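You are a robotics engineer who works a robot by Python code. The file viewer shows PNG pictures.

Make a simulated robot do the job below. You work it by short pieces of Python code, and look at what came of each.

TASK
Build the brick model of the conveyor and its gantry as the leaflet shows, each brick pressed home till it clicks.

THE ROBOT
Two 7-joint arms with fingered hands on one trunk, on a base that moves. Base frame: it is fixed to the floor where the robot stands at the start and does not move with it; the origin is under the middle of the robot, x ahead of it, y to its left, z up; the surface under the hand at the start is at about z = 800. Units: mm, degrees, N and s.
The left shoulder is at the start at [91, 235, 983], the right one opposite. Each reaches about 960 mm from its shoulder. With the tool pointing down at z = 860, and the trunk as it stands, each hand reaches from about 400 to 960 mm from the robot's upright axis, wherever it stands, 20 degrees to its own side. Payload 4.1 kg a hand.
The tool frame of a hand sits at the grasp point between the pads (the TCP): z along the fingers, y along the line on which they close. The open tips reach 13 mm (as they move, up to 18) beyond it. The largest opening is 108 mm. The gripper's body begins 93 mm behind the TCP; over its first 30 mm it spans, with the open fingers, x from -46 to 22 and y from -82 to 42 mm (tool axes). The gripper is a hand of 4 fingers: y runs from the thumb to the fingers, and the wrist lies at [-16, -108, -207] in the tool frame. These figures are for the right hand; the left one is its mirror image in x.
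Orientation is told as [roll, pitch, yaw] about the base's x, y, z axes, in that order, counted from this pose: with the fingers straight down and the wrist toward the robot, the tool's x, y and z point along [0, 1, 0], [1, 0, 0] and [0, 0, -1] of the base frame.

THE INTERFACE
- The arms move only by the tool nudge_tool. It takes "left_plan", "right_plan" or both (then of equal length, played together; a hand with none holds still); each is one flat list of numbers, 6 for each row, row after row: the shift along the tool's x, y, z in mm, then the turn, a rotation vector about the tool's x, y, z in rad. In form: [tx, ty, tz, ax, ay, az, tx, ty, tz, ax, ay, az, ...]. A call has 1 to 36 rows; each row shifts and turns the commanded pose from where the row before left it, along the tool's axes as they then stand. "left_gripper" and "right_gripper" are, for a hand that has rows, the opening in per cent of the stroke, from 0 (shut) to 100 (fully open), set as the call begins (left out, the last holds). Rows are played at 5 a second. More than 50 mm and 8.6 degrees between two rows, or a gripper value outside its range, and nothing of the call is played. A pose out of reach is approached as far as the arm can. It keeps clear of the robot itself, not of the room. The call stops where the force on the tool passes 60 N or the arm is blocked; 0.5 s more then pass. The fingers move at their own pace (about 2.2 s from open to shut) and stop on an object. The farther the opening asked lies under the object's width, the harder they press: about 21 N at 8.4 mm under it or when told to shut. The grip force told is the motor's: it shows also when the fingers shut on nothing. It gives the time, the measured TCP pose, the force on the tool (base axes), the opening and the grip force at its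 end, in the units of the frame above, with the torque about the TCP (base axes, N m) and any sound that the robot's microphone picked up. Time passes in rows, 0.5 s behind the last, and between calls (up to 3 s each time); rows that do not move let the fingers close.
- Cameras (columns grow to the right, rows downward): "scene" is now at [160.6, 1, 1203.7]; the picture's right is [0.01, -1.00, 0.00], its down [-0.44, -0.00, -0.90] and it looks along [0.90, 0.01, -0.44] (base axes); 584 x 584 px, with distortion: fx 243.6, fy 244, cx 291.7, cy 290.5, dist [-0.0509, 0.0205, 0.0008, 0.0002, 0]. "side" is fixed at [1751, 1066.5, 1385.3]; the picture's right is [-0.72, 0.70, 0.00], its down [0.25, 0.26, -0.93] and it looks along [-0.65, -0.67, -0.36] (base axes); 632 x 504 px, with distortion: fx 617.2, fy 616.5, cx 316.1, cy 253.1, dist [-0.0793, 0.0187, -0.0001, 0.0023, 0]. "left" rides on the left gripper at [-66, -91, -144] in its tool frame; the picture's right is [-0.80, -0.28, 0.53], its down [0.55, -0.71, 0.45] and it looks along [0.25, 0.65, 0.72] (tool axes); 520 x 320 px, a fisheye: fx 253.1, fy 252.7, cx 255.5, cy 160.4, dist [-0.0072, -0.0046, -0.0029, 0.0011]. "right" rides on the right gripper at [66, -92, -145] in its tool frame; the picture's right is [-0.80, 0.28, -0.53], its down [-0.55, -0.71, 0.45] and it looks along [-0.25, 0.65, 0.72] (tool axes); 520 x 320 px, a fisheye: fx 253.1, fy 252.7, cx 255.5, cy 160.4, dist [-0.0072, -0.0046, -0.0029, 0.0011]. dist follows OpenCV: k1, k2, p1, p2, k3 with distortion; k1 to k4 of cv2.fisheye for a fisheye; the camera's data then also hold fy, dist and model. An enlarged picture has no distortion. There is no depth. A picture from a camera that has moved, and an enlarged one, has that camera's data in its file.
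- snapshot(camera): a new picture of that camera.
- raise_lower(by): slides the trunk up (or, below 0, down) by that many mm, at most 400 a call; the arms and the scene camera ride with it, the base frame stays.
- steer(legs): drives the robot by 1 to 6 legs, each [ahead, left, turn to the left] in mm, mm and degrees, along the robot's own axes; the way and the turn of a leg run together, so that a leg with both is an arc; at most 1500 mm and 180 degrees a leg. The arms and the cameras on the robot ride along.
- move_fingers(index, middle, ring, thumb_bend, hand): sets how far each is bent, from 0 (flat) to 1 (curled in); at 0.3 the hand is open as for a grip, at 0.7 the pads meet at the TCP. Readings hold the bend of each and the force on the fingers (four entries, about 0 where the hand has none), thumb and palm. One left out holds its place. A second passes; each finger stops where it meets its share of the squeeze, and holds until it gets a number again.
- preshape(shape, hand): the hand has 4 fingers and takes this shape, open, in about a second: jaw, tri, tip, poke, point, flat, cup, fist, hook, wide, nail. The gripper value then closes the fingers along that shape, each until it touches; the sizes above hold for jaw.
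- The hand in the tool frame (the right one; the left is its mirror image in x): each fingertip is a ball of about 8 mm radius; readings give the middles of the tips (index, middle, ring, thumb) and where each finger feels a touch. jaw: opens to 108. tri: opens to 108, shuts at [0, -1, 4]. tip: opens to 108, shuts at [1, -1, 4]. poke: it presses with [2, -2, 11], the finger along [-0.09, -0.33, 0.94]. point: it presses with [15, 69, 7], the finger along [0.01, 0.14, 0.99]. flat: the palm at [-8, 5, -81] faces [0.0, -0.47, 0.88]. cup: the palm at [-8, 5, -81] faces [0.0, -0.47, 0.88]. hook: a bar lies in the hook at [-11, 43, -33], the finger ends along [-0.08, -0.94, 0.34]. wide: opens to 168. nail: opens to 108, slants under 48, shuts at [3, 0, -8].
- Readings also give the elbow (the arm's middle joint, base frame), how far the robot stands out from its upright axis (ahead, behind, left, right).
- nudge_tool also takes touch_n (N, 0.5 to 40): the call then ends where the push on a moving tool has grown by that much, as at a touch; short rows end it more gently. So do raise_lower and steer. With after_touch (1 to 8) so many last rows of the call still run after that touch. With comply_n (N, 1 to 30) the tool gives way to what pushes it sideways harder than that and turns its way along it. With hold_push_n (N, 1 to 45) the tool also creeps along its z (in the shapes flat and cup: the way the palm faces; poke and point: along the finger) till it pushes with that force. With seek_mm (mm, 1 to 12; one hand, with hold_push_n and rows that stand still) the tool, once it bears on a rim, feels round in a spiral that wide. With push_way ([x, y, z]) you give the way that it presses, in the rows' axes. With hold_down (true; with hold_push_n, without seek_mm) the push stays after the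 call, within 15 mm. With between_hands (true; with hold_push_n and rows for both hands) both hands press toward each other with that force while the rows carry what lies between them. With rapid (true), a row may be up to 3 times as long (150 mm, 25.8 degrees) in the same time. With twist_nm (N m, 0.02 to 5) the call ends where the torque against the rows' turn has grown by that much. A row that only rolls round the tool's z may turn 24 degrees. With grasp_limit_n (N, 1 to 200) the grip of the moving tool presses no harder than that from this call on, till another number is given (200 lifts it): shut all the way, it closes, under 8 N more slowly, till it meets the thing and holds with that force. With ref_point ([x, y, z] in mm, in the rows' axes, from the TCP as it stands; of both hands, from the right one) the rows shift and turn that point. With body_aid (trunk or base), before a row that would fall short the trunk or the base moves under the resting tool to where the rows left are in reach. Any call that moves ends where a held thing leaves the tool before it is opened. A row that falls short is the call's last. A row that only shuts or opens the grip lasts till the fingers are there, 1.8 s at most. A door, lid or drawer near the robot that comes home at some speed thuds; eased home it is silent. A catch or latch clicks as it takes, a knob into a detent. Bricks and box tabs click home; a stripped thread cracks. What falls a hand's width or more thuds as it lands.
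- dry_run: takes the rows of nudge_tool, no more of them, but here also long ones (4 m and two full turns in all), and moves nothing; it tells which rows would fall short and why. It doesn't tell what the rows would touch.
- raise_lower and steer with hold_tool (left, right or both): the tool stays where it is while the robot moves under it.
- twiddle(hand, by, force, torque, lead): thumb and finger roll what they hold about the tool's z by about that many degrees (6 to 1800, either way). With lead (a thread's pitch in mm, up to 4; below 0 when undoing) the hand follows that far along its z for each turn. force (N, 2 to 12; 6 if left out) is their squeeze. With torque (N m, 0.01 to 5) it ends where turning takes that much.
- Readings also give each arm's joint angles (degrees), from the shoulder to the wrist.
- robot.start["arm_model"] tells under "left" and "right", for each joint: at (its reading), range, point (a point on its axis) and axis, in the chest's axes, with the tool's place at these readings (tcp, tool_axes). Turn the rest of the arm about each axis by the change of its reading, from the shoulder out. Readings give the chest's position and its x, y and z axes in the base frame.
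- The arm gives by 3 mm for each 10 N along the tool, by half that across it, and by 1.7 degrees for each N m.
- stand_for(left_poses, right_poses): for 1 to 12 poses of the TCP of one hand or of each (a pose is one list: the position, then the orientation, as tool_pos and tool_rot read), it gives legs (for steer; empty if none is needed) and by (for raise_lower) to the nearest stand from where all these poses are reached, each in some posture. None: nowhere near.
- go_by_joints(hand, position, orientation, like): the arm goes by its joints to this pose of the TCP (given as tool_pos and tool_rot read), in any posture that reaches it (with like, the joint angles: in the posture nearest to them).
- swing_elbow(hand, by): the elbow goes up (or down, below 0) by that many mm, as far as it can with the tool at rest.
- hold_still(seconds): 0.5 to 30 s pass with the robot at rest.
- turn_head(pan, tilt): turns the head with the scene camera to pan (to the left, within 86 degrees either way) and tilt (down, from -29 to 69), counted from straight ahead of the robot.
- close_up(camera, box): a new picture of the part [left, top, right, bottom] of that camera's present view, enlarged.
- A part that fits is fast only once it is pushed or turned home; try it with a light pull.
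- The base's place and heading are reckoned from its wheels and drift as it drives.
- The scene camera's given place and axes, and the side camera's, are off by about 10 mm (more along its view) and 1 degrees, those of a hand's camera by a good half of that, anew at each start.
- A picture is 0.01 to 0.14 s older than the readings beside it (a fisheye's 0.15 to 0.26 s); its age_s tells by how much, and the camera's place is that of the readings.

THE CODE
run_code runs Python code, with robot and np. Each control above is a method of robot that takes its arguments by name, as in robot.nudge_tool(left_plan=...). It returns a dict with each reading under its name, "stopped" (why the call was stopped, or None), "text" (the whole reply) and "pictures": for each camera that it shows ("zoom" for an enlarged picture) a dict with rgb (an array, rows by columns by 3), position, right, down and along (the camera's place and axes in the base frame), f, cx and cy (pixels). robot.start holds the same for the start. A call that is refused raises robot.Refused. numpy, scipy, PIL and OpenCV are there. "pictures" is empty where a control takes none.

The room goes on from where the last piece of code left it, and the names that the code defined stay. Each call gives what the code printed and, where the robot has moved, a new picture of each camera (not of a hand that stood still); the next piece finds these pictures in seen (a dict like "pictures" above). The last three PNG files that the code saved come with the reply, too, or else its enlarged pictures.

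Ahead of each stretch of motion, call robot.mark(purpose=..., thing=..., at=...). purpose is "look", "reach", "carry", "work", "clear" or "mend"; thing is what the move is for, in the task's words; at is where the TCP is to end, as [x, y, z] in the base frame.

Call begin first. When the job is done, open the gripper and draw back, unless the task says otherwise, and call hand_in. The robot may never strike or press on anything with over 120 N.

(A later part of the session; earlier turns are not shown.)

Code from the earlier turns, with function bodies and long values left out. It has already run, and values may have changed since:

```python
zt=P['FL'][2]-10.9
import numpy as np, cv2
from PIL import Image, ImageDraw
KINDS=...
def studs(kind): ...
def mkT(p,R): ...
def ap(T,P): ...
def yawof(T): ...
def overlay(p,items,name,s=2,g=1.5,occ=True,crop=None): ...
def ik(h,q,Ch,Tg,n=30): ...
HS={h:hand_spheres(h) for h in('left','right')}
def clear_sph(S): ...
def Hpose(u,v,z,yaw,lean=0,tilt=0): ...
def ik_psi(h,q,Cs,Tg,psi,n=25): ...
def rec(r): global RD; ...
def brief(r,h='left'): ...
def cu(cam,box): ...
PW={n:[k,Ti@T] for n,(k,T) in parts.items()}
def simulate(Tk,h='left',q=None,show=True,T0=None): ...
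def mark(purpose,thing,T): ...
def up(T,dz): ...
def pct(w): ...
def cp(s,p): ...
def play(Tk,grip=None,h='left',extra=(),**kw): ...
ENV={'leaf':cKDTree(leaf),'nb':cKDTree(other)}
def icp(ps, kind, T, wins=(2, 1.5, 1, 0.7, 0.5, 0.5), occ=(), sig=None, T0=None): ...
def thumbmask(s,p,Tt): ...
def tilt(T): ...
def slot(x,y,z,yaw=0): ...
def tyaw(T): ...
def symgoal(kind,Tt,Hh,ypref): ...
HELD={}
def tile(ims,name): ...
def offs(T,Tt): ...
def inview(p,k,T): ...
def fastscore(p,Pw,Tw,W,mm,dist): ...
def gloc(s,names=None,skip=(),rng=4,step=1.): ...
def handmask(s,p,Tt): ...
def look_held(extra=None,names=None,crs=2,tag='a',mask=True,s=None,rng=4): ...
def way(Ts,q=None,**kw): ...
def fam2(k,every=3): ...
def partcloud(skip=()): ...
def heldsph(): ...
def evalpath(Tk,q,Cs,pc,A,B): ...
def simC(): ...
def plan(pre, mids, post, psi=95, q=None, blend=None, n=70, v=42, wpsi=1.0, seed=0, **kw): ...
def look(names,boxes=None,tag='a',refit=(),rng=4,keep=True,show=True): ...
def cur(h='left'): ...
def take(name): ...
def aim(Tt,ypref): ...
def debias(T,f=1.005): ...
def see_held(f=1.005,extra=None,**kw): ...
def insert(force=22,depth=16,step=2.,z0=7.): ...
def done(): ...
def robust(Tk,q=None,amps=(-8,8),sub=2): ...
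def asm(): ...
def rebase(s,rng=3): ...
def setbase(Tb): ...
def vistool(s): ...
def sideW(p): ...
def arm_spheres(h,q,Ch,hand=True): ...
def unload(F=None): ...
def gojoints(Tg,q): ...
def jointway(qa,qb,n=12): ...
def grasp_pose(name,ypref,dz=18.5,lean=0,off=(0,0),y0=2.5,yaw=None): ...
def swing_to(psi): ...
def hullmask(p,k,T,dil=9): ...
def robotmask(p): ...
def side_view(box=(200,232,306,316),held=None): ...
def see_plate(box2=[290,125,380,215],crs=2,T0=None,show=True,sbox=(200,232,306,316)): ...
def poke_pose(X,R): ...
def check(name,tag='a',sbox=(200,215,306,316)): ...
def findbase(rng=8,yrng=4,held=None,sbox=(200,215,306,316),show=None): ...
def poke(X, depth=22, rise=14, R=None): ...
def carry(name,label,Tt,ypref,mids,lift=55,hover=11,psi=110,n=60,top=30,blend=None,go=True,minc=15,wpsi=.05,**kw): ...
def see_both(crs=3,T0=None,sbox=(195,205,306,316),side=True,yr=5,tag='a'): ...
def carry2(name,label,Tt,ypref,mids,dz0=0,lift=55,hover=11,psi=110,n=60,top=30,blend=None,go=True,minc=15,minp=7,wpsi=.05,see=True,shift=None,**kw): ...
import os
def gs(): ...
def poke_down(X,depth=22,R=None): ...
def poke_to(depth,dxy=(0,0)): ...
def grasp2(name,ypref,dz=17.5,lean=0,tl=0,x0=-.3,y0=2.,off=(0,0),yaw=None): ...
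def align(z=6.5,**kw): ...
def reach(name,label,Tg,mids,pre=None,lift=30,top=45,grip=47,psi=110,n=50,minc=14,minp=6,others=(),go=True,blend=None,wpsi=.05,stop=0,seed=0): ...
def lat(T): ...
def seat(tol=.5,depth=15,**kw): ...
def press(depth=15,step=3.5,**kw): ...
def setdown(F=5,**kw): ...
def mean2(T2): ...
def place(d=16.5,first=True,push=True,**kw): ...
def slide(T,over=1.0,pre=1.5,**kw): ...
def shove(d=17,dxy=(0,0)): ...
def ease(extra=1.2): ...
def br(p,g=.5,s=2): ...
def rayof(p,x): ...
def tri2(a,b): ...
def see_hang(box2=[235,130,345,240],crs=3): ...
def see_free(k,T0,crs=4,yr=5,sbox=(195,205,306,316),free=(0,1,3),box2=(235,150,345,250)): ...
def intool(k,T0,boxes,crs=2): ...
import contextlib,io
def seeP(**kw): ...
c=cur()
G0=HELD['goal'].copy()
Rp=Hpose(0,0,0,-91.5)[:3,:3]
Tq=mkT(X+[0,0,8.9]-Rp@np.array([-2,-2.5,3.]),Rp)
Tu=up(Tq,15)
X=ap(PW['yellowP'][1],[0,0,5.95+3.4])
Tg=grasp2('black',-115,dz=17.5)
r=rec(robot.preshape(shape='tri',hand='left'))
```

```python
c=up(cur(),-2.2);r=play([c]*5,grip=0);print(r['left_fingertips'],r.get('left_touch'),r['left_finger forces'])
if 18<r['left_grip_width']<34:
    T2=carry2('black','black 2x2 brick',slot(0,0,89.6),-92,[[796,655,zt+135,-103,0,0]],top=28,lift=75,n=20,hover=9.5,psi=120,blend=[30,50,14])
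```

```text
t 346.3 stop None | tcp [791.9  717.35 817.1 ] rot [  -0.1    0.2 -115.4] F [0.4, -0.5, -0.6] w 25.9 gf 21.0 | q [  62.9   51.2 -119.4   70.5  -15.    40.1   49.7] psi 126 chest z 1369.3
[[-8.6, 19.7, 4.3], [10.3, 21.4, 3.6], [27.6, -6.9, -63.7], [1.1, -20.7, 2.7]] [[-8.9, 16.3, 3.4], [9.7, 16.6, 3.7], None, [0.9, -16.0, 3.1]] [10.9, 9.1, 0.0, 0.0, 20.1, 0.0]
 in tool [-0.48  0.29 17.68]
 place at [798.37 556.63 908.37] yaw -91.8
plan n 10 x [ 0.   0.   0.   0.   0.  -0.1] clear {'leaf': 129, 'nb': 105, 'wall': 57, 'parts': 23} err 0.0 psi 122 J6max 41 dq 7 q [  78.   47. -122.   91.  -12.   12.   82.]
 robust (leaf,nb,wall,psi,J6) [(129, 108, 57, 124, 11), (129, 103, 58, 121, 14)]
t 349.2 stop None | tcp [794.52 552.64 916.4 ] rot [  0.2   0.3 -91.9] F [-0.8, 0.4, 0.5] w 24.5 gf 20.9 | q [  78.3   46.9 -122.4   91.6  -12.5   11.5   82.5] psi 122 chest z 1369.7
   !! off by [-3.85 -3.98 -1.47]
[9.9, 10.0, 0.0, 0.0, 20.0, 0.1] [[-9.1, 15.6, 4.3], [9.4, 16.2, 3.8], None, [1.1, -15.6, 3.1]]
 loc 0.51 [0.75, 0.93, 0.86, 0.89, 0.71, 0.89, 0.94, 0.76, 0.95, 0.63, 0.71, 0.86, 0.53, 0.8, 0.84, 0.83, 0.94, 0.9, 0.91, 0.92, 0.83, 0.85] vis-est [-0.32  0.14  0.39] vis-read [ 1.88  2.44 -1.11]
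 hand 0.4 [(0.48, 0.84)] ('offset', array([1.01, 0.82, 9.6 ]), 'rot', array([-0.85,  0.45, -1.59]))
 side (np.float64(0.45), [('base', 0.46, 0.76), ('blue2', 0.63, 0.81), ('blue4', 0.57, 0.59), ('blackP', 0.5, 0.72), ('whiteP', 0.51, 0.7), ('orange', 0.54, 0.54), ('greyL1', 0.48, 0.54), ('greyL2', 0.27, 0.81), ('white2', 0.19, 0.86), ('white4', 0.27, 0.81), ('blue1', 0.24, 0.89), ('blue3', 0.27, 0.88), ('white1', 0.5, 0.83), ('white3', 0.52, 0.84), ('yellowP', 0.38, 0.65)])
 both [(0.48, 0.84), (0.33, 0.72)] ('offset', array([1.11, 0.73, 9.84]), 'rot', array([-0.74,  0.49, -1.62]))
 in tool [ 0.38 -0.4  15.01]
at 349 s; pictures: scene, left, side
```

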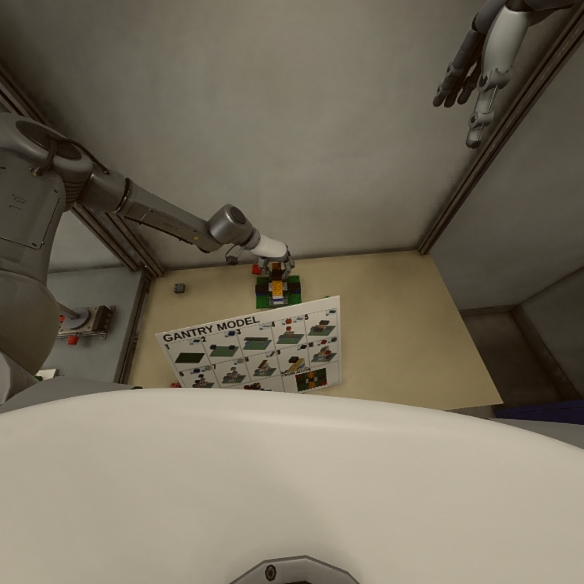

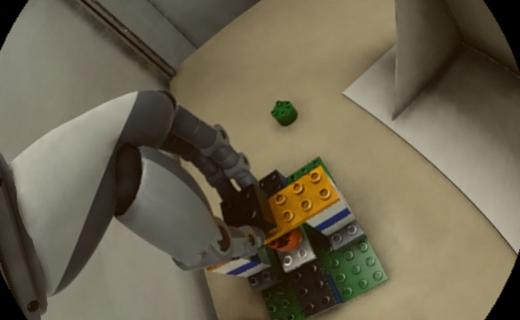

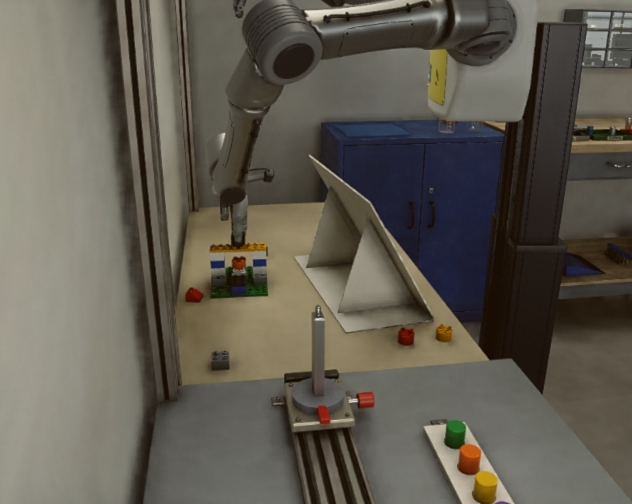

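```python
def setdown(F=5,gain=.8,T=None,**kw):
    Tg=HELD['goal']@np.linalg.inv(HELD['H']);c=cur();dz=c[2,3]-Tg[2,3];z0=min(dz,5.8);Tg[:2,3]+=(c[:2,3]-Tg[:2,3])*(1-gain)
    zs=([(dz+z0)/2] if dz>7 else [])+[z0,z0-.4,4.4,3.4,2.4,1.2,0,-1.5,-3];mark('work',HELD['label'],Tg)
    r=play([up(Tg,z) for z in zs],touch_n=F);T=see_both(**kw);print(lat(T),lat(HELD['both']));return T
mean2(T2);T2=place(d=16)
```

```text
t 350.3 stop None | tcp [795.11 553.54 912.  ] rot [ -0.4  -0.8 -90.6] F [-0.3, 0.5, -0.8] w 24.5 gf 20.8 | q [  76.6   47.4 -120.9   91.1  -11.9   11.4   82.1] psi 121 chest z 1369.7
 loc 0.5 [0.72, 0.9, 0.86, 0.95, 0.77, 0.93, 0.75, 0.94, 0.6, 0.71, 0.85, 0.5, 0.79, 0.85, 0.8, 0.92, 0.9, 0.91, 0.88, 0.84] vis-est [-0.05  0.1  -0.67] vis-read [ 2.46  2.58 -0.79]
 hand 0.41 [(0.53, 0.86)] ('offset', array([-0.03,  0.05,  5.44]), 'rot', array([ 0.09, -0.16, -0.13]))
 side (np.float64(0.46), [('base', 0.46, 0.76), ('blue2', 0.62, 0.81), ('blue4', 0.63, 0.58), ('blackP', 0.5, 0.73), ('whiteP', 0.51, 0.7), ('orange', 0.53, 0.56), ('greyL1', 0.45, 0.54), ('greyL2', 0.28, 0.81), ('white2', 0.2, 0.87), ('white4', 0.29, 0.81), ('blue1', 0.24, 0.89), ('blue3', 0.26, 0.88), ('white1', 0.53, 0.83), ('white3', 0.5, 0.85), ('yellowP', 0.37, 0.66)])
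 both [(0.57, 0.86), (0.4, 0.85)] ('offset', array([ 0.03, -0.  ,  5.64]), 'rot', array([ 0.2 , -0.09, -0.15]))
 in tool [ 0.46 -0.35 15.07]
t 352.6 stop stopped in row 9 (left hand): the force on the tool changed by as much as was asked; the commanded pose now lies on the row's line, as far along as the tool got | tcp [795.59 554.25 909.1 ] rot [ -0.5  -0.8 -90.4] F [0.3, -0.6, 0.6] w 24.6 gf 20.8 | q [  76.4   47.1 -120.9   90.9  -11.9   11.3   82. ] psi 121 chest z 1369.6
   > stopped in row 9 (left hand): the force on the tool changed by as much as was asked; the commanded pose now lies on the row's line, as far along as the tool got
 loc 0.51 [0.7, 0.92, 0.88, 0.93, 0.75, 0.94, 0.75, 0.94, 0.59, 0.71, 0.85, 0.51, 0.79, 0.85, 0.8, 0.95, 0.94, 0.9, 0.89, 0.85] vis-est [-0.24 -0.62  0.92] vis-read [ 1.96  1.68 -0.58]
 hand 0.4 [(0.81, 0.85)] ('offset', array([ 0.67, -0.76,  3.78]), 'rot', array([ 0.1 , -0.66,  0.07]))
 side (np.float64(0.45), [('base', 0.47, 0.76), ('blue2', 0.79, 0.76), ('blue4', 0.68, 0.66), ('blackP', 0.52, 0.67), ('whiteP', 0.49, 0.64), ('orange', 0.59, 0.58), ('greyL1', 0.42, 0.58), ('greyL2', 0.38, 0.83), ('white2', 0.26, 0.87), ('white4', 0.33, 0.83), ('blue1', 0.29, 0.86), ('blue3', 0.19, 0.93), ('white1', 0.56, 0.83), ('white3', 0.38, 0.86), ('yellowP', 0.38, 0.67)])
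 both [(0.76, 0.85), (1.18, 0.09)] ('offset', array([ 0.7 , -0.82,  3.99]), 'rot', array([ 0.17, -0.51,  0.08]))
 in tool [-0.21 -1.33 14.05]
[-0.64  0.78  3.78] [-0.67  0.84  3.99]
NOT SEATED [-0.66  0.81  3.88]
at 353 s; pictures: scene, left, side
```

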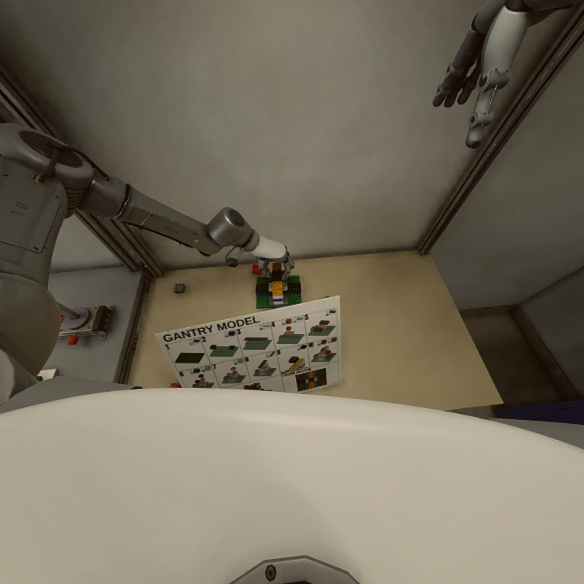

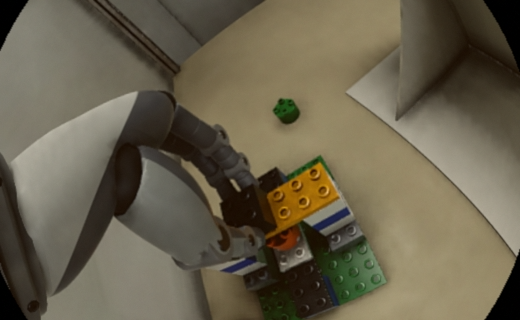

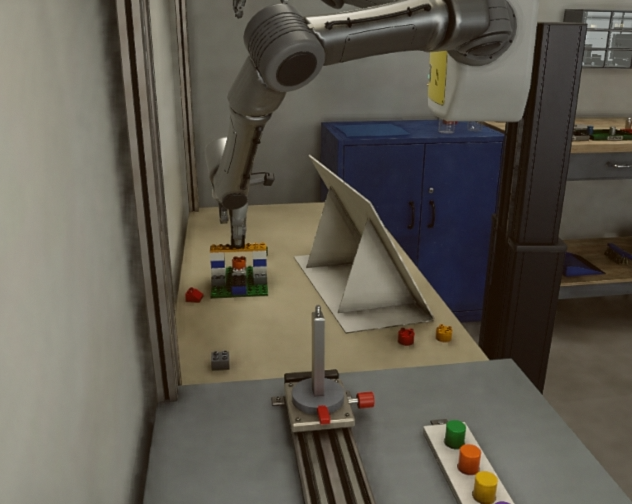

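```python
Hk=HELD['H'].copy();Hk[:3,3]=[.42,-.45,14.9];Tb=cur()@Hk;print(lat(Tb))
sv=side_view((195,205,306,316),held=('b22',Tb));p=cp(HELD['s'],HELD['s']['pics'][0]);p['mask']=thumbmask(HELD['s'],p,cur());occ=[PW[n] for n in asm()]
for T0 in(Tb,up(HELD['goal'],3.2)):
    T3,s3,sd=icp([p,sv],'b22',T0,wins=(.8,.6,.5),occ=occ);print(s3,lat(T3),offs(T3,HELD['goal'])[3])
q=cu('side',(222,228,256,255));Image.fromarray(br(q,.45,1.8)).save('b.png');tile([overlay(p,[('b22',T3)],None,s=1.4,g=3.5),overlay(sv,[('b22',T3)],None,s=1.45,g=2.5)],'c.png')
```

```text
[-0.02 -0.12  2.93]
 side (np.float64(0.45), [('base', 0.47, 0.76), ('blue2', 0.78, 0.76), ('blue4', 0.65, 0.63), ('blackP', 0.53, 0.66), ('whiteP', 0.49, 0.64), ('orange', 0.58, 0.59), ('greyL1', 0.41, 0.57), ('greyL2', 0.37, 0.83), ('white2', 0.25, 0.87), ('white4', 0.32, 0.84), ('blue1', 0.28, 0.86), ('blue3', 0.19, 0.93), ('white1', 0.57, 0.83), ('white3', 0.38, 0.86), ('yellowP', 0.38, 0.67)])
[(0.53, 0.84), (0.27, 0.88)] [ 0.1  -0.09  2.9 ] [0.49 0.12 0.05]
[(0.53, 0.85), (0.24, 0.88)] [ 0.11 -0.08  2.91] [0.46 0.19 0.03]
at 353 s; pictures: b.png, c.png
```

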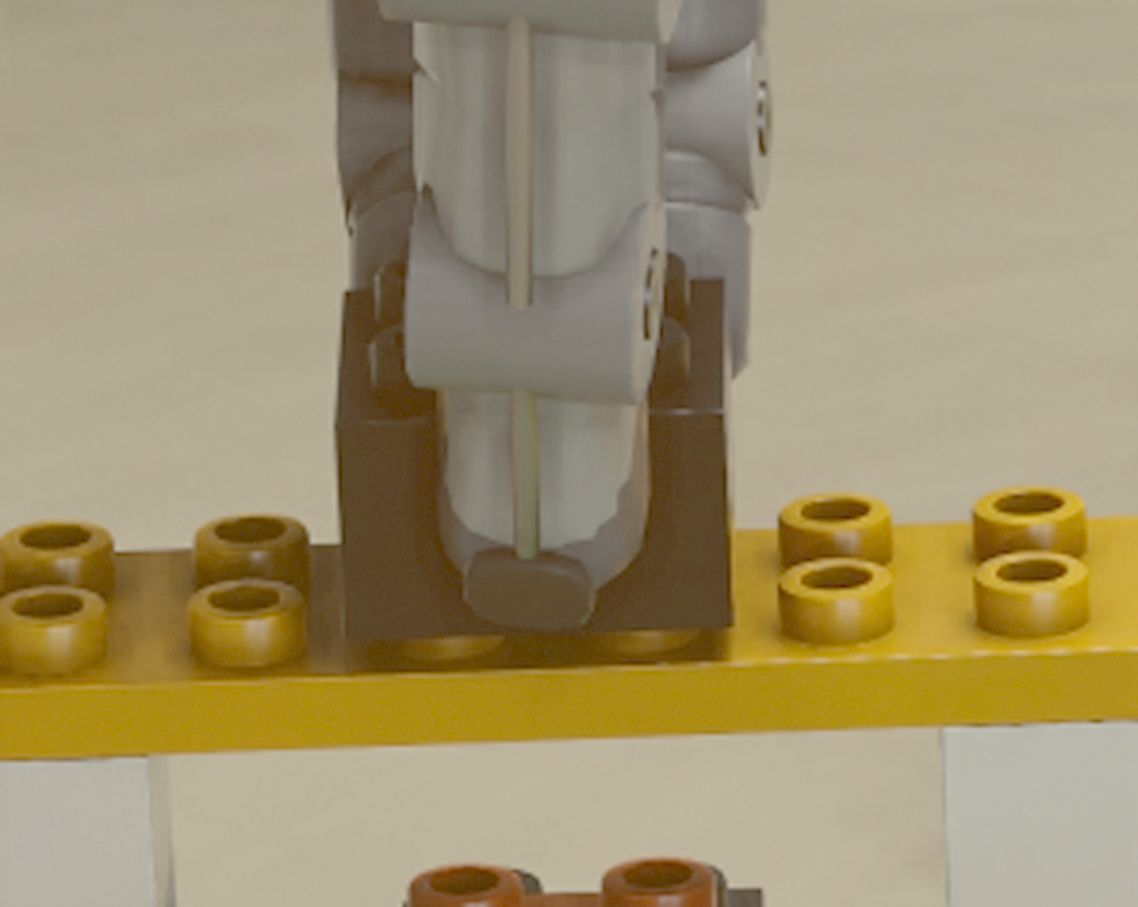

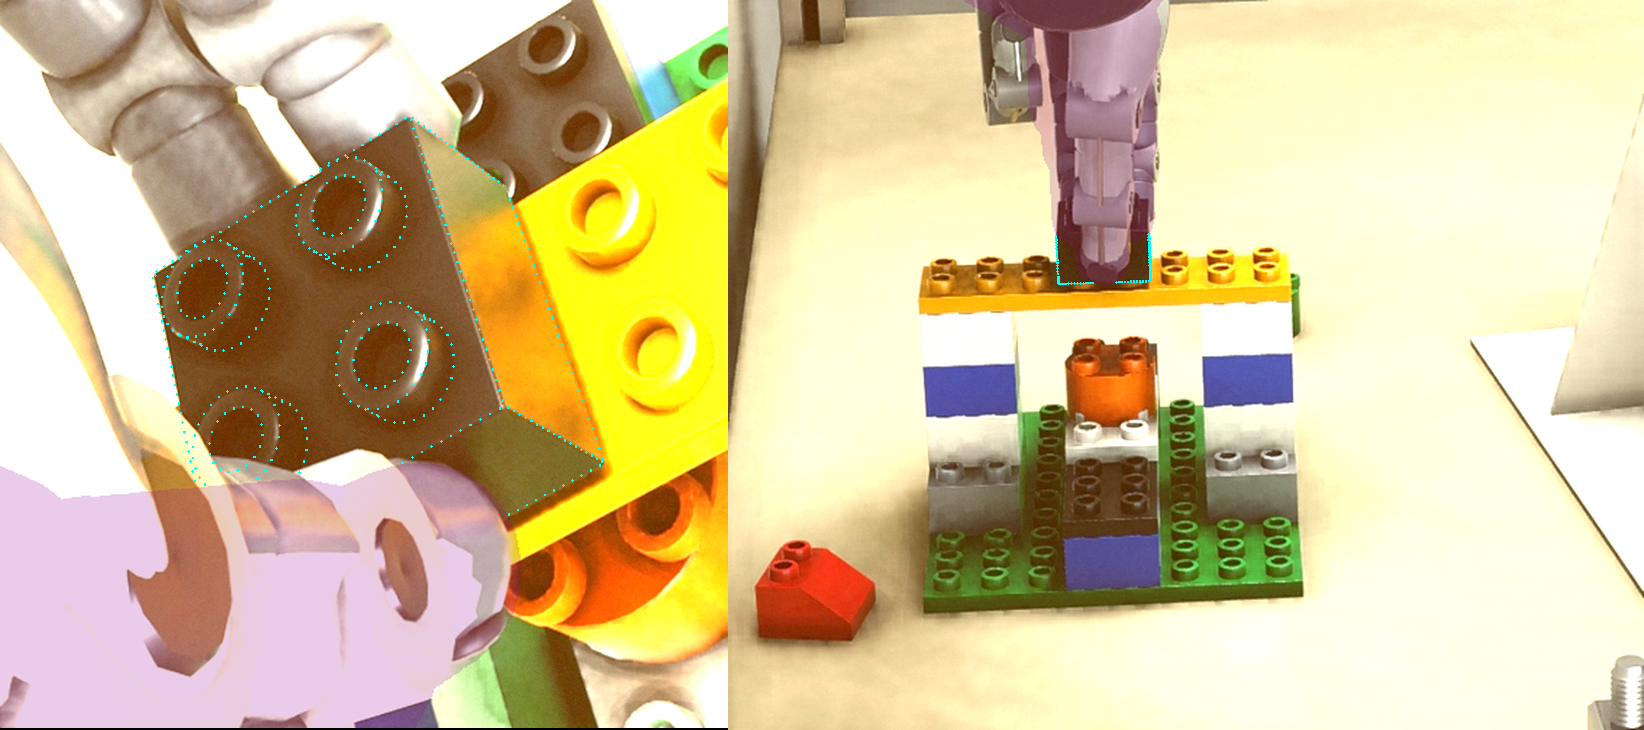

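```python
HELD['H']=np.linalg.inv(cur())@T3
r=shove(16);T2=see_both(crs=1.5);print(lat(T2),lat(HELD['both']))
q=cu('side',(222,228,256,255));Image.fromarray(br(q,.45,1.2)).save('d.png')
```

```text
t 354.1 stop None | tcp [794.23 552.19 904.1 ] rot [ -0.4  -1.  -90.4] F [1.3, 2.2, 24.0] w 26.2 gf 20.8 | q [  75.1   46.5 -120.2   89.6  -11.7   11.5   81.2] psi 120 chest z 1368.7
   !! off by [-3.33 -3.74 11.58]
   > heard: click
[[-9.2, 19.2, 4.1], [9.0, 20.2, 3.2], [27.7, -3.8, -70.7], [0.9, -21.8, 3.5]] [11.1, 11.7, 0.1, 0.0, 25.0, 0.0]
 loc 0.5 [0.71, 0.93, 0.83, 0.96, 0.77, 0.9, 0.73, 0.95, 0.58, 0.7, 0.85, 0.54, 0.8, 0.84, 0.83, 0.93, 0.92, 0.89, 0.87, 0.86] vis-est [ 0.9   0.73 -0.1 ] vis-read [ 3.1   3.03 -1.6 ]
 hand 0.36 [(0.45, 0.8)] ('offset', array([-0.13,  0.07, -0.35]), 'rot', array([-0.19, -0.01,  0.16]))
 side (np.float64(0.45), [('base', 0.46, 0.76), ('blue2', 0.81, 0.74), ('blue4', 0.52, 0.6), ('blackP', 0.53, 0.64), ('whiteP', 0.48, 0.65), ('orange', 0.6, 0.57), ('greyL1', 0.44, 0.58), ('greyL2', 0.34, 0.81), ('white2', 0.25, 0.87), ('white4', 0.35, 0.82), ('blue1', 0.28, 0.88), ('blue3', 0.23, 0.92), ('white1', 0.57, 0.84), ('white3', 0.47, 0.85), ('yellowP', 0.37, 0.66)])
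 both [(0.47, 0.8), (0.45, 0.83)] ('offset', array([-0.02, -0.03, -0.1 ]), 'rot', array([-0.12,  0.02,  0.14]))
 in tool [ 0.72 -1.21 12.14]
[ 0.12 -0.08 -0.35] [ 0.02  0.03 -0.1 ]
at 354 s; pictures: scene, left, side, d.png
```

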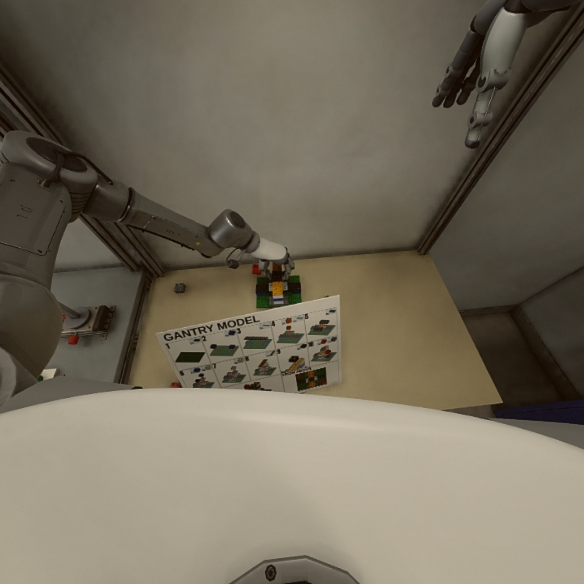

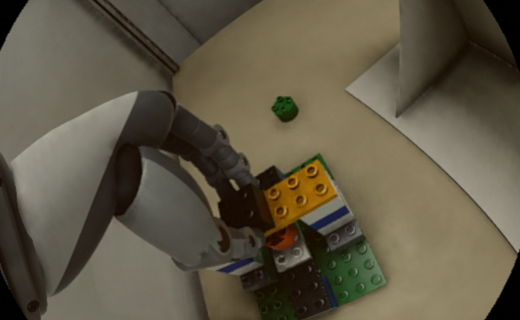

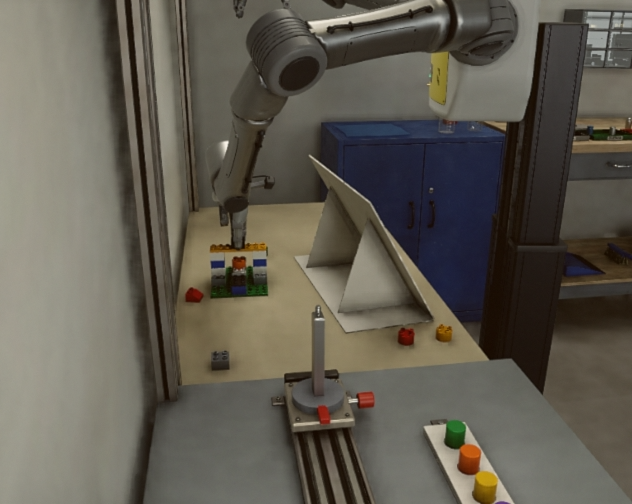

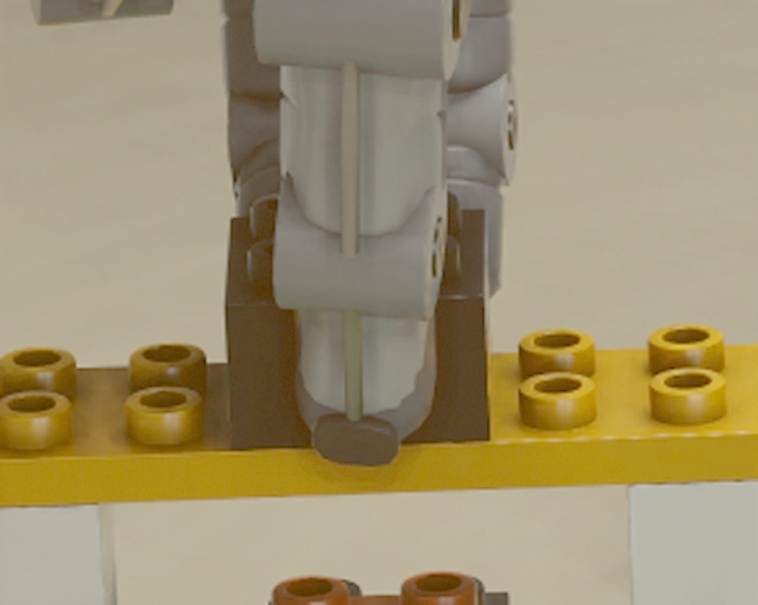

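```python
a=cu('scene',(272,325,345,398));Image.fromarray(br(a,.7,1.8)).save('b.png')
a=cu('scene',(150,290,350,400));Image.fromarray(br(a,.7,2.4)).save('c.png')
print([f for f in sorted(os.listdir('.')) if f.endswith('.png')][:60])
```

```text
['a.png', 'b.png', 'c.png', 'd.png']
at 354 s; pictures: b.png, c.png
```

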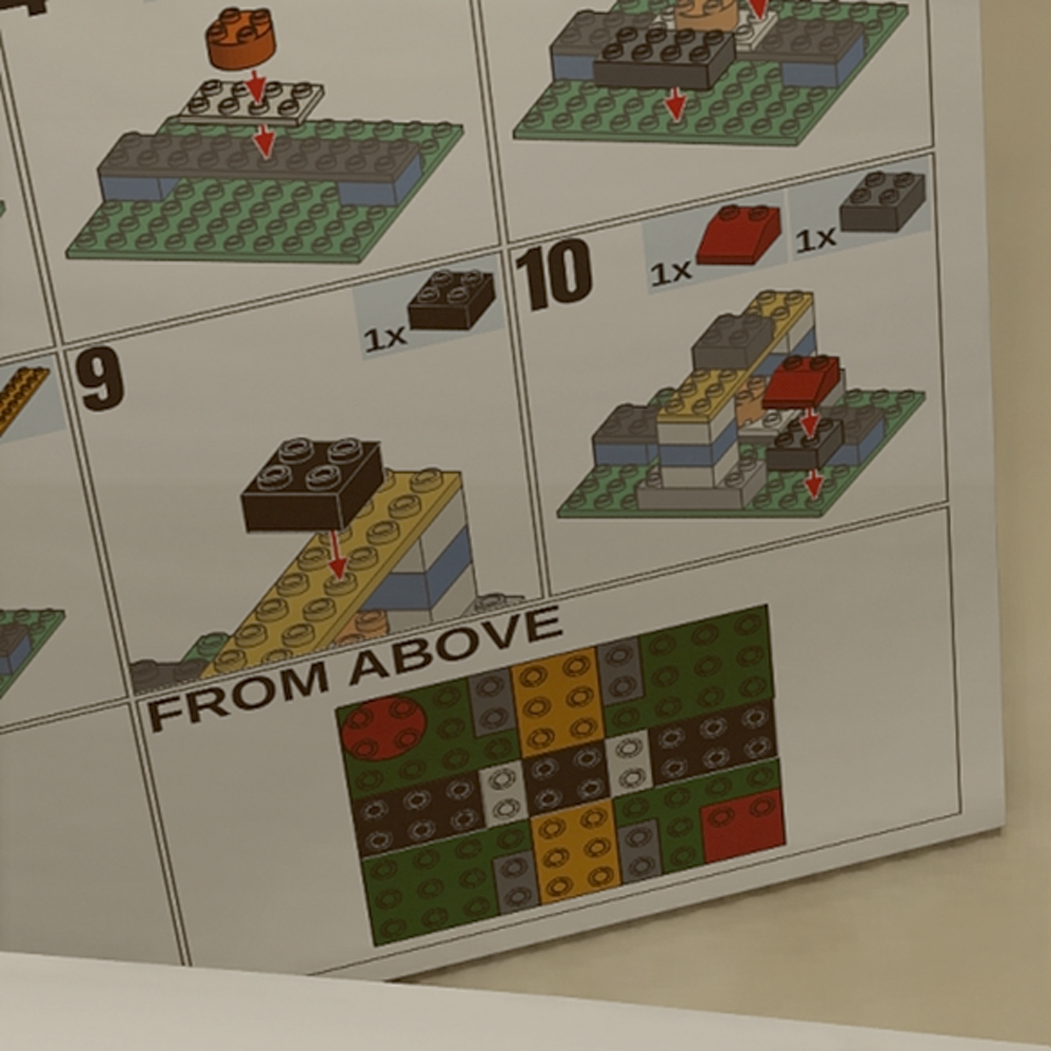

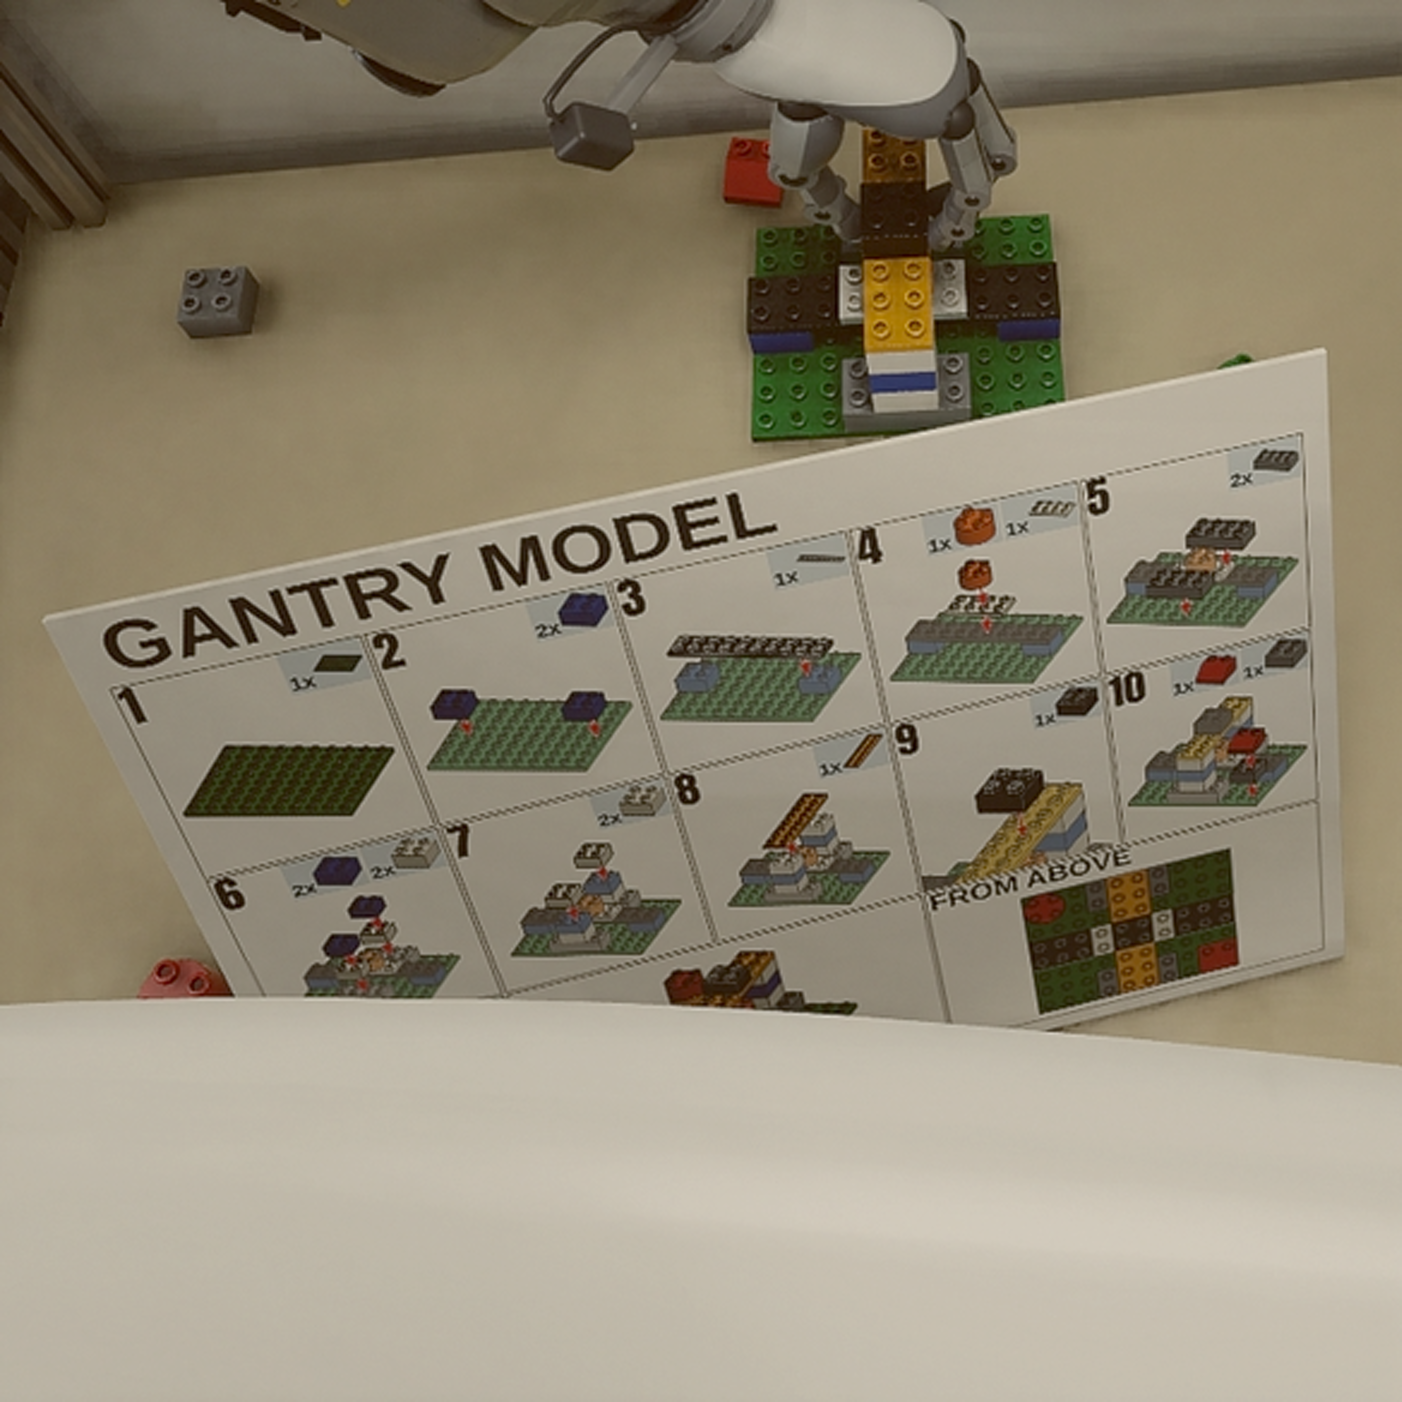

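```python
ease();done();findbase(sbox=(195,205,306,316))
def sdf(P,names=None):
    out=np.full(len(P),1e9);who=np.array(['']*len(P),dtype=object)
    for n in (names or list(PW)):
        k,T=PW[n];nx,ny,h,t=KINDS[k];L=ap(np.linalg.inv(T),P)
        if t=='round': q=np.c_[np.hypot(L[:,0],L[:,1])-15.7,np.abs(L[:,2]-h/2)-h/2]
        else: q=np.abs(L-[0,0,h/2])-[nx*8-.29,ny*8-.29,h/2]
        d=np.linalg.norm(np.maximum(q,0),axis=1)+np.minimum(q.max(1),0)
        for x,y in studs(k):
            q=np.c_[np.hypot(L[:,0]-x,L[:,1]-y)-4.73,np.abs(L[:,2]-h-2.1)-2.15];d=np.minimum(d,np.linalg.norm(np.maximum(q,0),axis=1)+np.minimum(q.max(1),0))
        who[d<out]=n;out=np.minimum(out,d)
    return out,who
def hand32(op=0,yb=-1.6):
    # spheres of the tri hand round a 32 mm brick whose middle is at tool y=yb; op: each tip opened by that much
    S=[];N=[]
    def cap(a,b,n,k=5):
        for f in np.linspace(0,1,k): S.append(np.array(a)*(1-f)+np.array(b)*f);N.append(n)
    tip=[.8,-21-op,2.7,7.8];ip=[1.5,-31.7-op*.72,-21.2,8.3];mp=[0,-40.8-op*.4,-55,10.2];cm=[-2,-29,-95,16]
    cap(tip,ip,'thumb1');cap(ip,mp,'thumb2');cap(mp,cm,'thumb3')
    for dx in(-5,5): S.append(np.array(ip)+[dx,0,0,.6]);N.append('thIP');S.append(np.array(mp)+[dx*1.1,0,0,.7]);N.append('thMP')
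    for x,dx in((-9.3,-2),(9.3,1)):
        t=[x,21+op,4,7.6];d=[x+dx*.6,29+op*.85,-13.7,8.3];p=[x+dx,37.3+op*.55,-39.4,9.3];m=[x+dx,27,-85,11]
        cap(t,d,'fin1');cap(d,p,'fin2');cap(p,m,'fin3')
    S=np.array(S);S[:,1]+=yb
    X=np.array([[31,30,-38,11.5],[28,16,-38,9.5],[27,3,-39,10],[27,-8,-60,9],[31,26,-62,11],[31,22,-88,13]]);N+=['ring']*len(X)
    Y=HS['left'][HS['left'][:,2]<-90];N+=['palm']*len(Y)
    return np.vstack([S,X,Y]),np.array(N)
def clr(T,op=0,names=None,yb=-1.6,top=4):
    S,N=hand32(op,yb);P=ap(T,S[:,:3]);d,w=sdf(P,names);d=d-S[:,3];dt=P[:,2]-S[:,3]-zt;res={}
    for i in np.argsort(d):
        if (N[i],w[i]) not in res: res[(N[i],w[i])]=round(d[i],1)
    return [(str(a),b,c) for (a,b),c in list(res.items())[:top]],round(dt.min(),1)
for tl in(5,7,9):
  for ln in(0,8):
    Tg=grasp2('grey',-90,dz=17,tl=tl,lean=ln,y0=1.6);Hh=np.linalg.inv(Tg)@PW['grey'][1];Tp=symgoal('b22',slot(64,-48,6.4),Hh,-92)@np.linalg.inv(Hh)
    tips=ap(Tg,np.array([[.8,-22.6,2.7],[-9.3,19.4,4],[9.3,19.4,4]]))[:,2]-zt
    print(tl,ln,'tips',tips.round(1),'home',clr(up(Tp,-2),0,asm()),'\n      open',clr(up(Tp,-2),4,asm(),top=3))
```

```text
t 354.9 stop None | tcp [794.97 553.57 904.3 ] rot [ -0.5  -0.9 -90.4] F [-0.1, 0.6, 3.8] w 25.1 gf 21.2 | q [  75.6   46.8 -120.5   90.2  -11.7   11.3   81.5] psi 121 chest z 1368.6
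 base shift [-0.27 -0.54 -0.13] score 0.45
 grasp grey yaw -89.8 width 32 [841.41 916.34 817.93] z axis [-0.    0.09 -1.  ]
5 0 tips [16.1 11.2 11.2] home ([('thumb1', 'greyL2', np.float64(1.5)), ('thMP', 'white3', np.float64(1.9)), ('fin1', 'base', np.float64(2.2)), ('thumb2', 'white3', np.float64(2.6))], np.float64(8.0)) 
      open ([('thumb1', 'greyL2', np.float64(-2.0)), ('thMP', 'white3', np.float64(0.3)), ('thumb2', 'white3', np.float64(1.0))], np.float64(7.6))
 grasp grey yaw -89.8 width 32 [840.88 916.34 817.85] z axis [ 0.14  0.09 -0.99]
5 8 tips [16.2  9.9 12.4] home ([('thumb1', 'greyL2', np.float64(1.5)), ('fin1', 'base', np.float64(1.6)), ('thMP', 'white3', np.float64(1.9)), ('thumb3', 'white3', np.float64(2.6))], np.float64(6.7)) 
      open ([('thumb1', 'greyL2', np.float64(-2.0)), ('thMP', 'white3', np.float64(0.3)), ('thumb2', 'white3', np.float64(1.0))], np.float64(6.3))
 grasp grey yaw -89.8 width 32 [841.41 916.21 817.86] z axis [-0.    0.12 -0.99]
7 0 tips [16.8 10.4 10.4] home ([('fin1', 'base', np.float64(1.8)), ('thumb1', 'greyL2', np.float64(2.0)), ('thumb1', 'base', np.float64(3.8)), ('thMP', 'white3', np.float64(4.1))], np.float64(7.2)) 
      open ([('thumb1', 'greyL2', np.float64(-1.3)), ('thMP', 'white3', np.float64(2.5)), ('thumb2', 'white3', np.float64(3.2))], np.float64(6.8))
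 grasp grey yaw -89.8 width 32 [840.89 916.21 817.78] z axis [ 0.14  0.12 -0.98]
7 8 tips [16.9  9.1 11.7] home ([('fin1', 'base', np.float64(1.2)), ('thumb1', 'greyL2', np.float64(2.0)), ('thMP', 'white3', np.float64(4.1)), ('thumb3', 'white3', np.float64(4.8))], np.float64(5.9)) 
      open ([('thumb1', 'greyL2', np.float64(-1.3)), ('thMP', 'white3', np.float64(2.5)), ('thumb2', 'white3', np.float64(3.2))], np.float64(5.4))
 grasp grey yaw -89.8 width 32 [841.41 916.08 817.79] z axis [-0.    0.16 -0.99]
9 0 tips [17.6  9.7  9.7] home ([('fin1', 'base', np.float64(1.4)), ('thumb1', 'greyL2', np.float64(2.6)), ('thMP', 'white3', np.float64(6.3)), ('thumb2', 'white3', np.float64(7.0))], np.float64(6.5)) 
      open ([('thumb1', 'greyL2', np.float64(-0.6)), ('fin1', 'base', np.float64(4.1)), ('thMP', 'white3', np.float64(4.7))], np.float64(5.9))
 grasp grey yaw -89.8 width 32 [840.9  916.08 817.71] z axis [ 0.14  0.16 -0.98]
9 8 tips [17.6  8.4 11. ] home ([('fin1', 'base', np.float64(0.9)), ('thumb1', 'greyL2', np.float64(2.6)), ('thMP', 'white3', np.float64(6.3)), ('thumb2', 'white3', np.float64(7.0))], np.float64(5.2)) 
      open ([('thumb1', 'greyL2', np.float64(-0.6)), ('fin1', 'base', np.float64(3.3)), ('thMP', 'white3', np.float64(4.7))], np.float64(4.6))
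at 355 s; pictures: scene, side, 654_zoom.png
```

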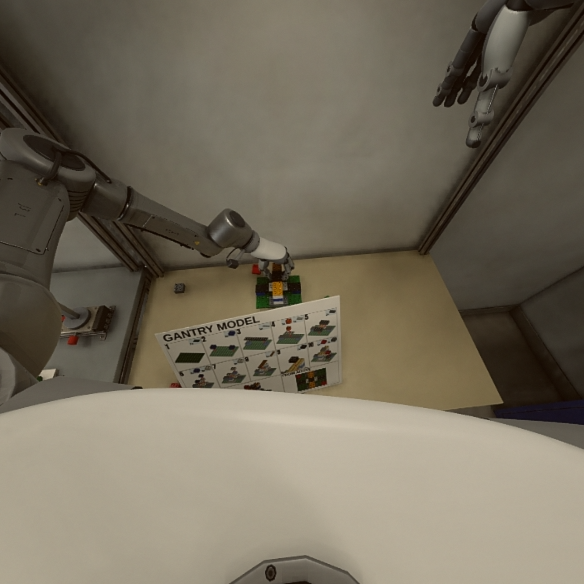

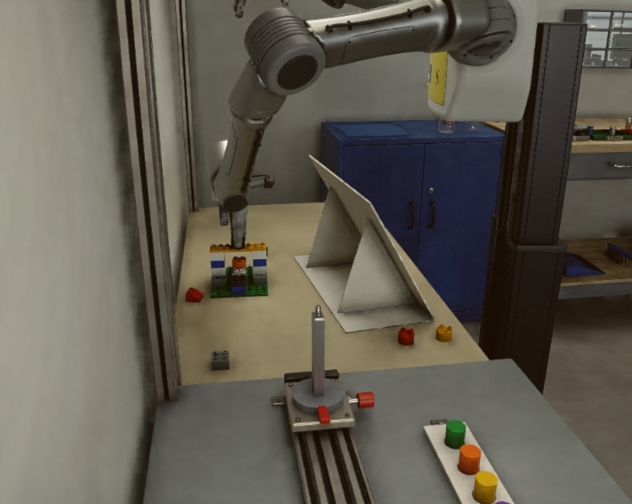

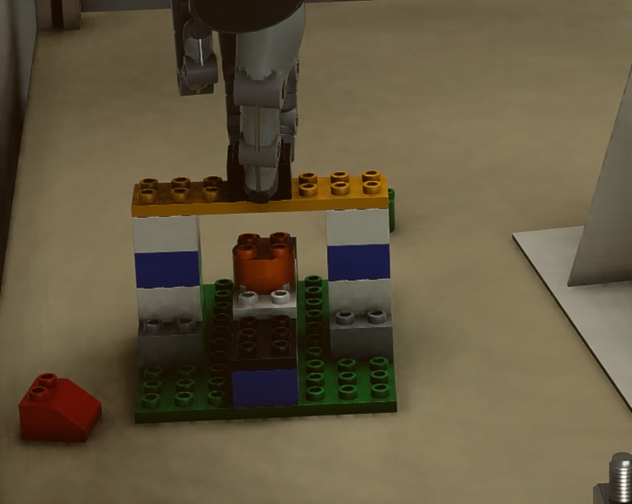

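```python
import builtins
def quiet(f,*a,**k):
    with contextlib.redirect_stdout(io.StringIO()): return f(*a,**k)
Cs=simC();q0=np.array(RD['left_joint angles'])
def armc(T,ps=(105,120,135)):
    o=[]
    for p_ in ps:
        q,e=ik_psi('left',ik('left',q0,Cs,T)[0],Cs,T,p_);c=clear_sph(arm_spheres('left',q,Cs));o.append((round(c['leaf']),round(c['wall']),round(c['nb']),round(float(np.max(e)),1)))
    return o
fm=lambda r:[(a,b,float(c)) for a,b,c in r[0]]
for tl,ln,dz in((7,0,16.4),(4,20,16),(3,25,16),(0,30,16),(2,30,16)):
    Tg=quiet(grasp2,'grey',-90,dz=dz,tl=tl,lean=ln,y0=1.6);Hh=np.linalg.inv(Tg)@PW['grey'][1];Tp=symgoal('b22',slot(64,-48,6.4),Hh,-92)@np.linalg.inv(Hh)
    tips=ap(Tg,np.array([[.8,-22.6,2.7],[-9.3,19.4,4],[9.3,19.4,4]]))[:,2]-zt
    print('grey',tl,ln,'tips',tips.round(1),fm(clr(up(Tp,-2),0,asm())),'\n    +30',fm(clr(up(Tp,30),0,asm(),top=1)),armc(Tp))
k,T=PW['slope'];print(studs(k),yawof(T),slot(64,-48,25.6)[:3,:3])
for tl,ln,dz,oy in((5,15,15.5,2.5),(3,20,15.5,2.5),(0,25,15.5,2.5),(3,25,15.5,2.5)):
    Tg=quiet(grasp2,'slope',-103,dz=dz,tl=tl,lean=ln,y0=1.6,off=(0,oy));Hh=np.linalg.inv(Tg)@T;Tp=slot(64,-48,25.6)@np.linalg.inv(Hh)
    tips=ap(np.linalg.inv(Hh),np.array([[.8,-22.6,2.7],[-9.3,19.4,4],[9.3,19.4,4]]))[:,1:]
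    print('slope',tl,ln,'yaw',round(tyaw(Tp)),'tips(y,z)',tips.round(1).tolist(),fm(clr(up(Tp,-2),0,asm(),top=2)),armc(Tp),'\n    pick',fm(clr(Tg,9,asm(),top=2)),armc(Tg))
```

```text
grey 7 0 tips [16.2  9.8  9.8] [('fin1', 'base', 1.5), ('thumb1', 'greyL2', 1.9), ('thumb1', 'base', 3.2), ('thMP', 'white3', 4.1)] 
    +30 [('thumb2', 'yellowP', 9.1)] [(95, 94, 197, 0.0), (95, 110, 197, 0.0), (95, 144, 200, 0.0)]
grey 4 20 tips [14.8  7.3 13.7] [('fin1', 'base', 0.2), ('thMP', 'white3', 0.8), ('thumb1', 'greyL2', 0.9), ('thumb1', 'base', 1.8)] 
    +30 [('thumb2', 'yellowP', 5.9)] [(66, 183, 190, 0.0), (65, 167, 190, 0.0), (64, 155, 213, 0.0)]
grey 3 25 tips [14.4  6.9 14.8] [('fin1', 'base', -0.1), ('thumb1', 'greyL2', 0.2), ('thMP', 'white3', 1.0), ('thumb1', 'base', 1.4)] 
    +30 [('thumb2', 'yellowP', 5.3)] [(54, 187, 192, 0.0), (53, 169, 191, 0.0), (52, 162, 215, 0.0)]
grey 0 30 tips [13.4  7.2 16.5] [('thumb1', 'greyL2', -1.3), ('fin1', 'base', 0.1), ('thumb1', 'base', 0.6), ('thIP', 'greyL2', 0.7)] 
    +30 [('thumb2', 'yellowP', 3.8)] [(48, 192, 193, 0.0), (48, 173, 190, 0.0), (47, 164, 213, 0.0)]
grey 2 30 tips [14.   6.6 15.9] [('thumb1', 'greyL2', -0.5), ('fin1', 'base', -0.3), ('thumb1', 'base', 1.0), ('thIP', 'greyL2', 2.1)] 
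    +30 [('thumb2', 'yellowP', 5.4)] [(44, 191, 194, 0.0), (44, 172, 192, 0.0), (43, 164, 218, 0.0)]
[[-8.  8.]
 [ 8.  8.]] -102.94827221549028 [[-0.04  1.    0.  ]
 [-1.   -0.04  0.  ]
 [ 0.    0.    1.  ]]
slope 5 15 yaw -91 tips(y,z) [[2.2, 14.6], [-6.3, 7.2], [11.7, 12.1]] [('thMP', 'yellowP', 3.2), ('thumb3', 'yellowP', 4.0)] [(62, 176, 183, 0.0), (67, 163, 184, 0.0), (67, 146, 209, 0.0)] 
    pick [('fin2', 'greyL1', 10.0), ('fin1', 'greyL1', 13.2)] [(137, 31, 138, 0.0), (175, 31, 140, 0.0), (194, 31, 157, 0.0)]
slope 3 20 yaw -91 tips(y,z) [[2.1, 13.9], [-6.1, 7.2], [11.3, 13.5]] [('thMP', 'yellowP', 0.9), ('thumb3', 'yellowP', 1.3)] [(62, 180, 184, 0.0), (64, 165, 183, 0.0), (63, 152, 206, 0.0)] 
    pick [('fin2', 'greyL1', 9.4), ('fin1', 'greyL1', 12.8)] [(139, 35, 142, 0.0), (175, 35, 145, 0.0), (175, 35, 162, 0.0)]
slope 0 25 yaw -92 tips(y,z) [[2.4, 12.9], [-6.2, 7.4], [10.7, 15.3]] [('thMP', 'yellowP', -3.0), ('thumb3', 'yellowP', 0.0)] [(54, 185, 184, 0.0), (53, 168, 182, 0.0), (53, 157, 204, 0.0)] 
    pick [('fin2', 'greyL1', 9.7), ('fin1', 'greyL1', 12.6)] [(137, 38, 150, 0.0), (154, 38, 153, 0.0), (165, 38, 162, 0.0)]
slope 3 25 yaw -91 tips(y,z) [[1.9, 13.9], [-5.7, 6.4], [11.1, 14.3]] [('thMP', 'yellowP', 0.7), ('thumb3', 'yellowP', 3.1)] [(49, 185, 186, 0.0), (48, 166, 185, 0.0), (47, 159, 211, 0.0)] 
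    pick [('fin2', 'greyL1', 7.8), ('fin3', 'greyL1', 11.9)] [(141, 39, 148, 0.0), (150, 39, 161, 0.0), (150, 39, 161, 0.0)]
at 355 s; pictures: none, as the robot has not moved
```

```python
c=cur();Tg=grasp2('grey',-90,dz=16.4,tl=8,y0=1.6)
Tk=reach('grey','grey 2x2 brick',Tg,[[822,760,zt+120,-90,0,4]],pre=[c,up(c,3)],lift=40,top=52,stop=14,psi=125,n=30,blend=[14,80,24],grip=45)
```

```text
grasp grey yaw -89.8 width 32 [841.41 916.14 817.22] z axis [-0.    0.14 -0.99]
plan n 14 x [ 0.2  0.1  0.3  0.3  0.  -0.6] clear {'leaf': 126, 'nb': 8, 'wall': 57, 'parts': 13} err 0.0 psi 131 J6max 41 dq 5 q [  57.   65. -116.   63.  -11.   41.   56.]
 robust (leaf,nb,wall,psi,J6) [(126, 7, 57, 134, 40), (126, 8, 57, 129, 42)]
NOT RUN
at 355 s; pictures: none, as the robot has not moved
```

```python
Q,w=simulate(Tk);Cs=simC()
for i,q in enumerate(Q):
    S=arm_spheres('left',q,Cs);d,j=ENV['nb'].query(S[:,:3]);d=d-S[:,3];m=d.argmin()
    if d[m]<40: print(i,round(d[m]),S[m].round(),ENV['nb'].data[j[m]].round())
D=ENV['nb'].data;print(D[D[:,2]>900].min(0),D[D[:,2]>900].max(0))
H_=D[D[:,2]>960];print(np.unique((H_[:,:2]/20).round()*20,axis=0).tolist())
```

```text
sim n 14 err 0.0 worst {'leaf': (126, 0), 'nb': (8, 13), 'wall': (57, 13)} q [  57.   65. -116.   63.  -11.   41.   56.] psi [121, 122, 121, 121, 126, 131, 132, 131] maxdq 5.0
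9 29 [ 850.  959. 1103.   40.] [ 906. 1000. 1107.]
10 13 [ 856.  981. 1095.   40.] [ 906. 1000. 1097.]
11 8 [ 859.  991. 1077.   40.] [ 906. 1000. 1077.]
12 8 [ 859.  992. 1060.   40.] [ 906. 1000. 1057.]
13 8 [ 859.  992. 1052.   40.] [ 906. 1000. 1057.]
[646.24 -48.18 900.  ] [ 945.69 1235.7  1700.  ]
[[700.0, 1180.0], [700.0, 1200.0], [720.0, 1180.0], [720.0, 1200.0], [900.0, 1000.0], [900.0, 1020.0], [900.0, 1040.0], [900.0, 1060.0], [900.0, 1080.0], [920.0, -40.0], [920.0, -20.0], [920.0, 1000.0], [920.0, 1020.0], [920.0, 1040.0], [920.0, 1060.0], [920.0, 1080.0], [940.0, -40.0], [940.0, -20.0], [940.0, 1000.0], [940.0, 1020.0], [940.0, 1040.0], [940.0, 1060.0], [940.0, 1080.0], [940.0, 1100.0]]
at 355 s; pictures: none, as the robot has not moved
```

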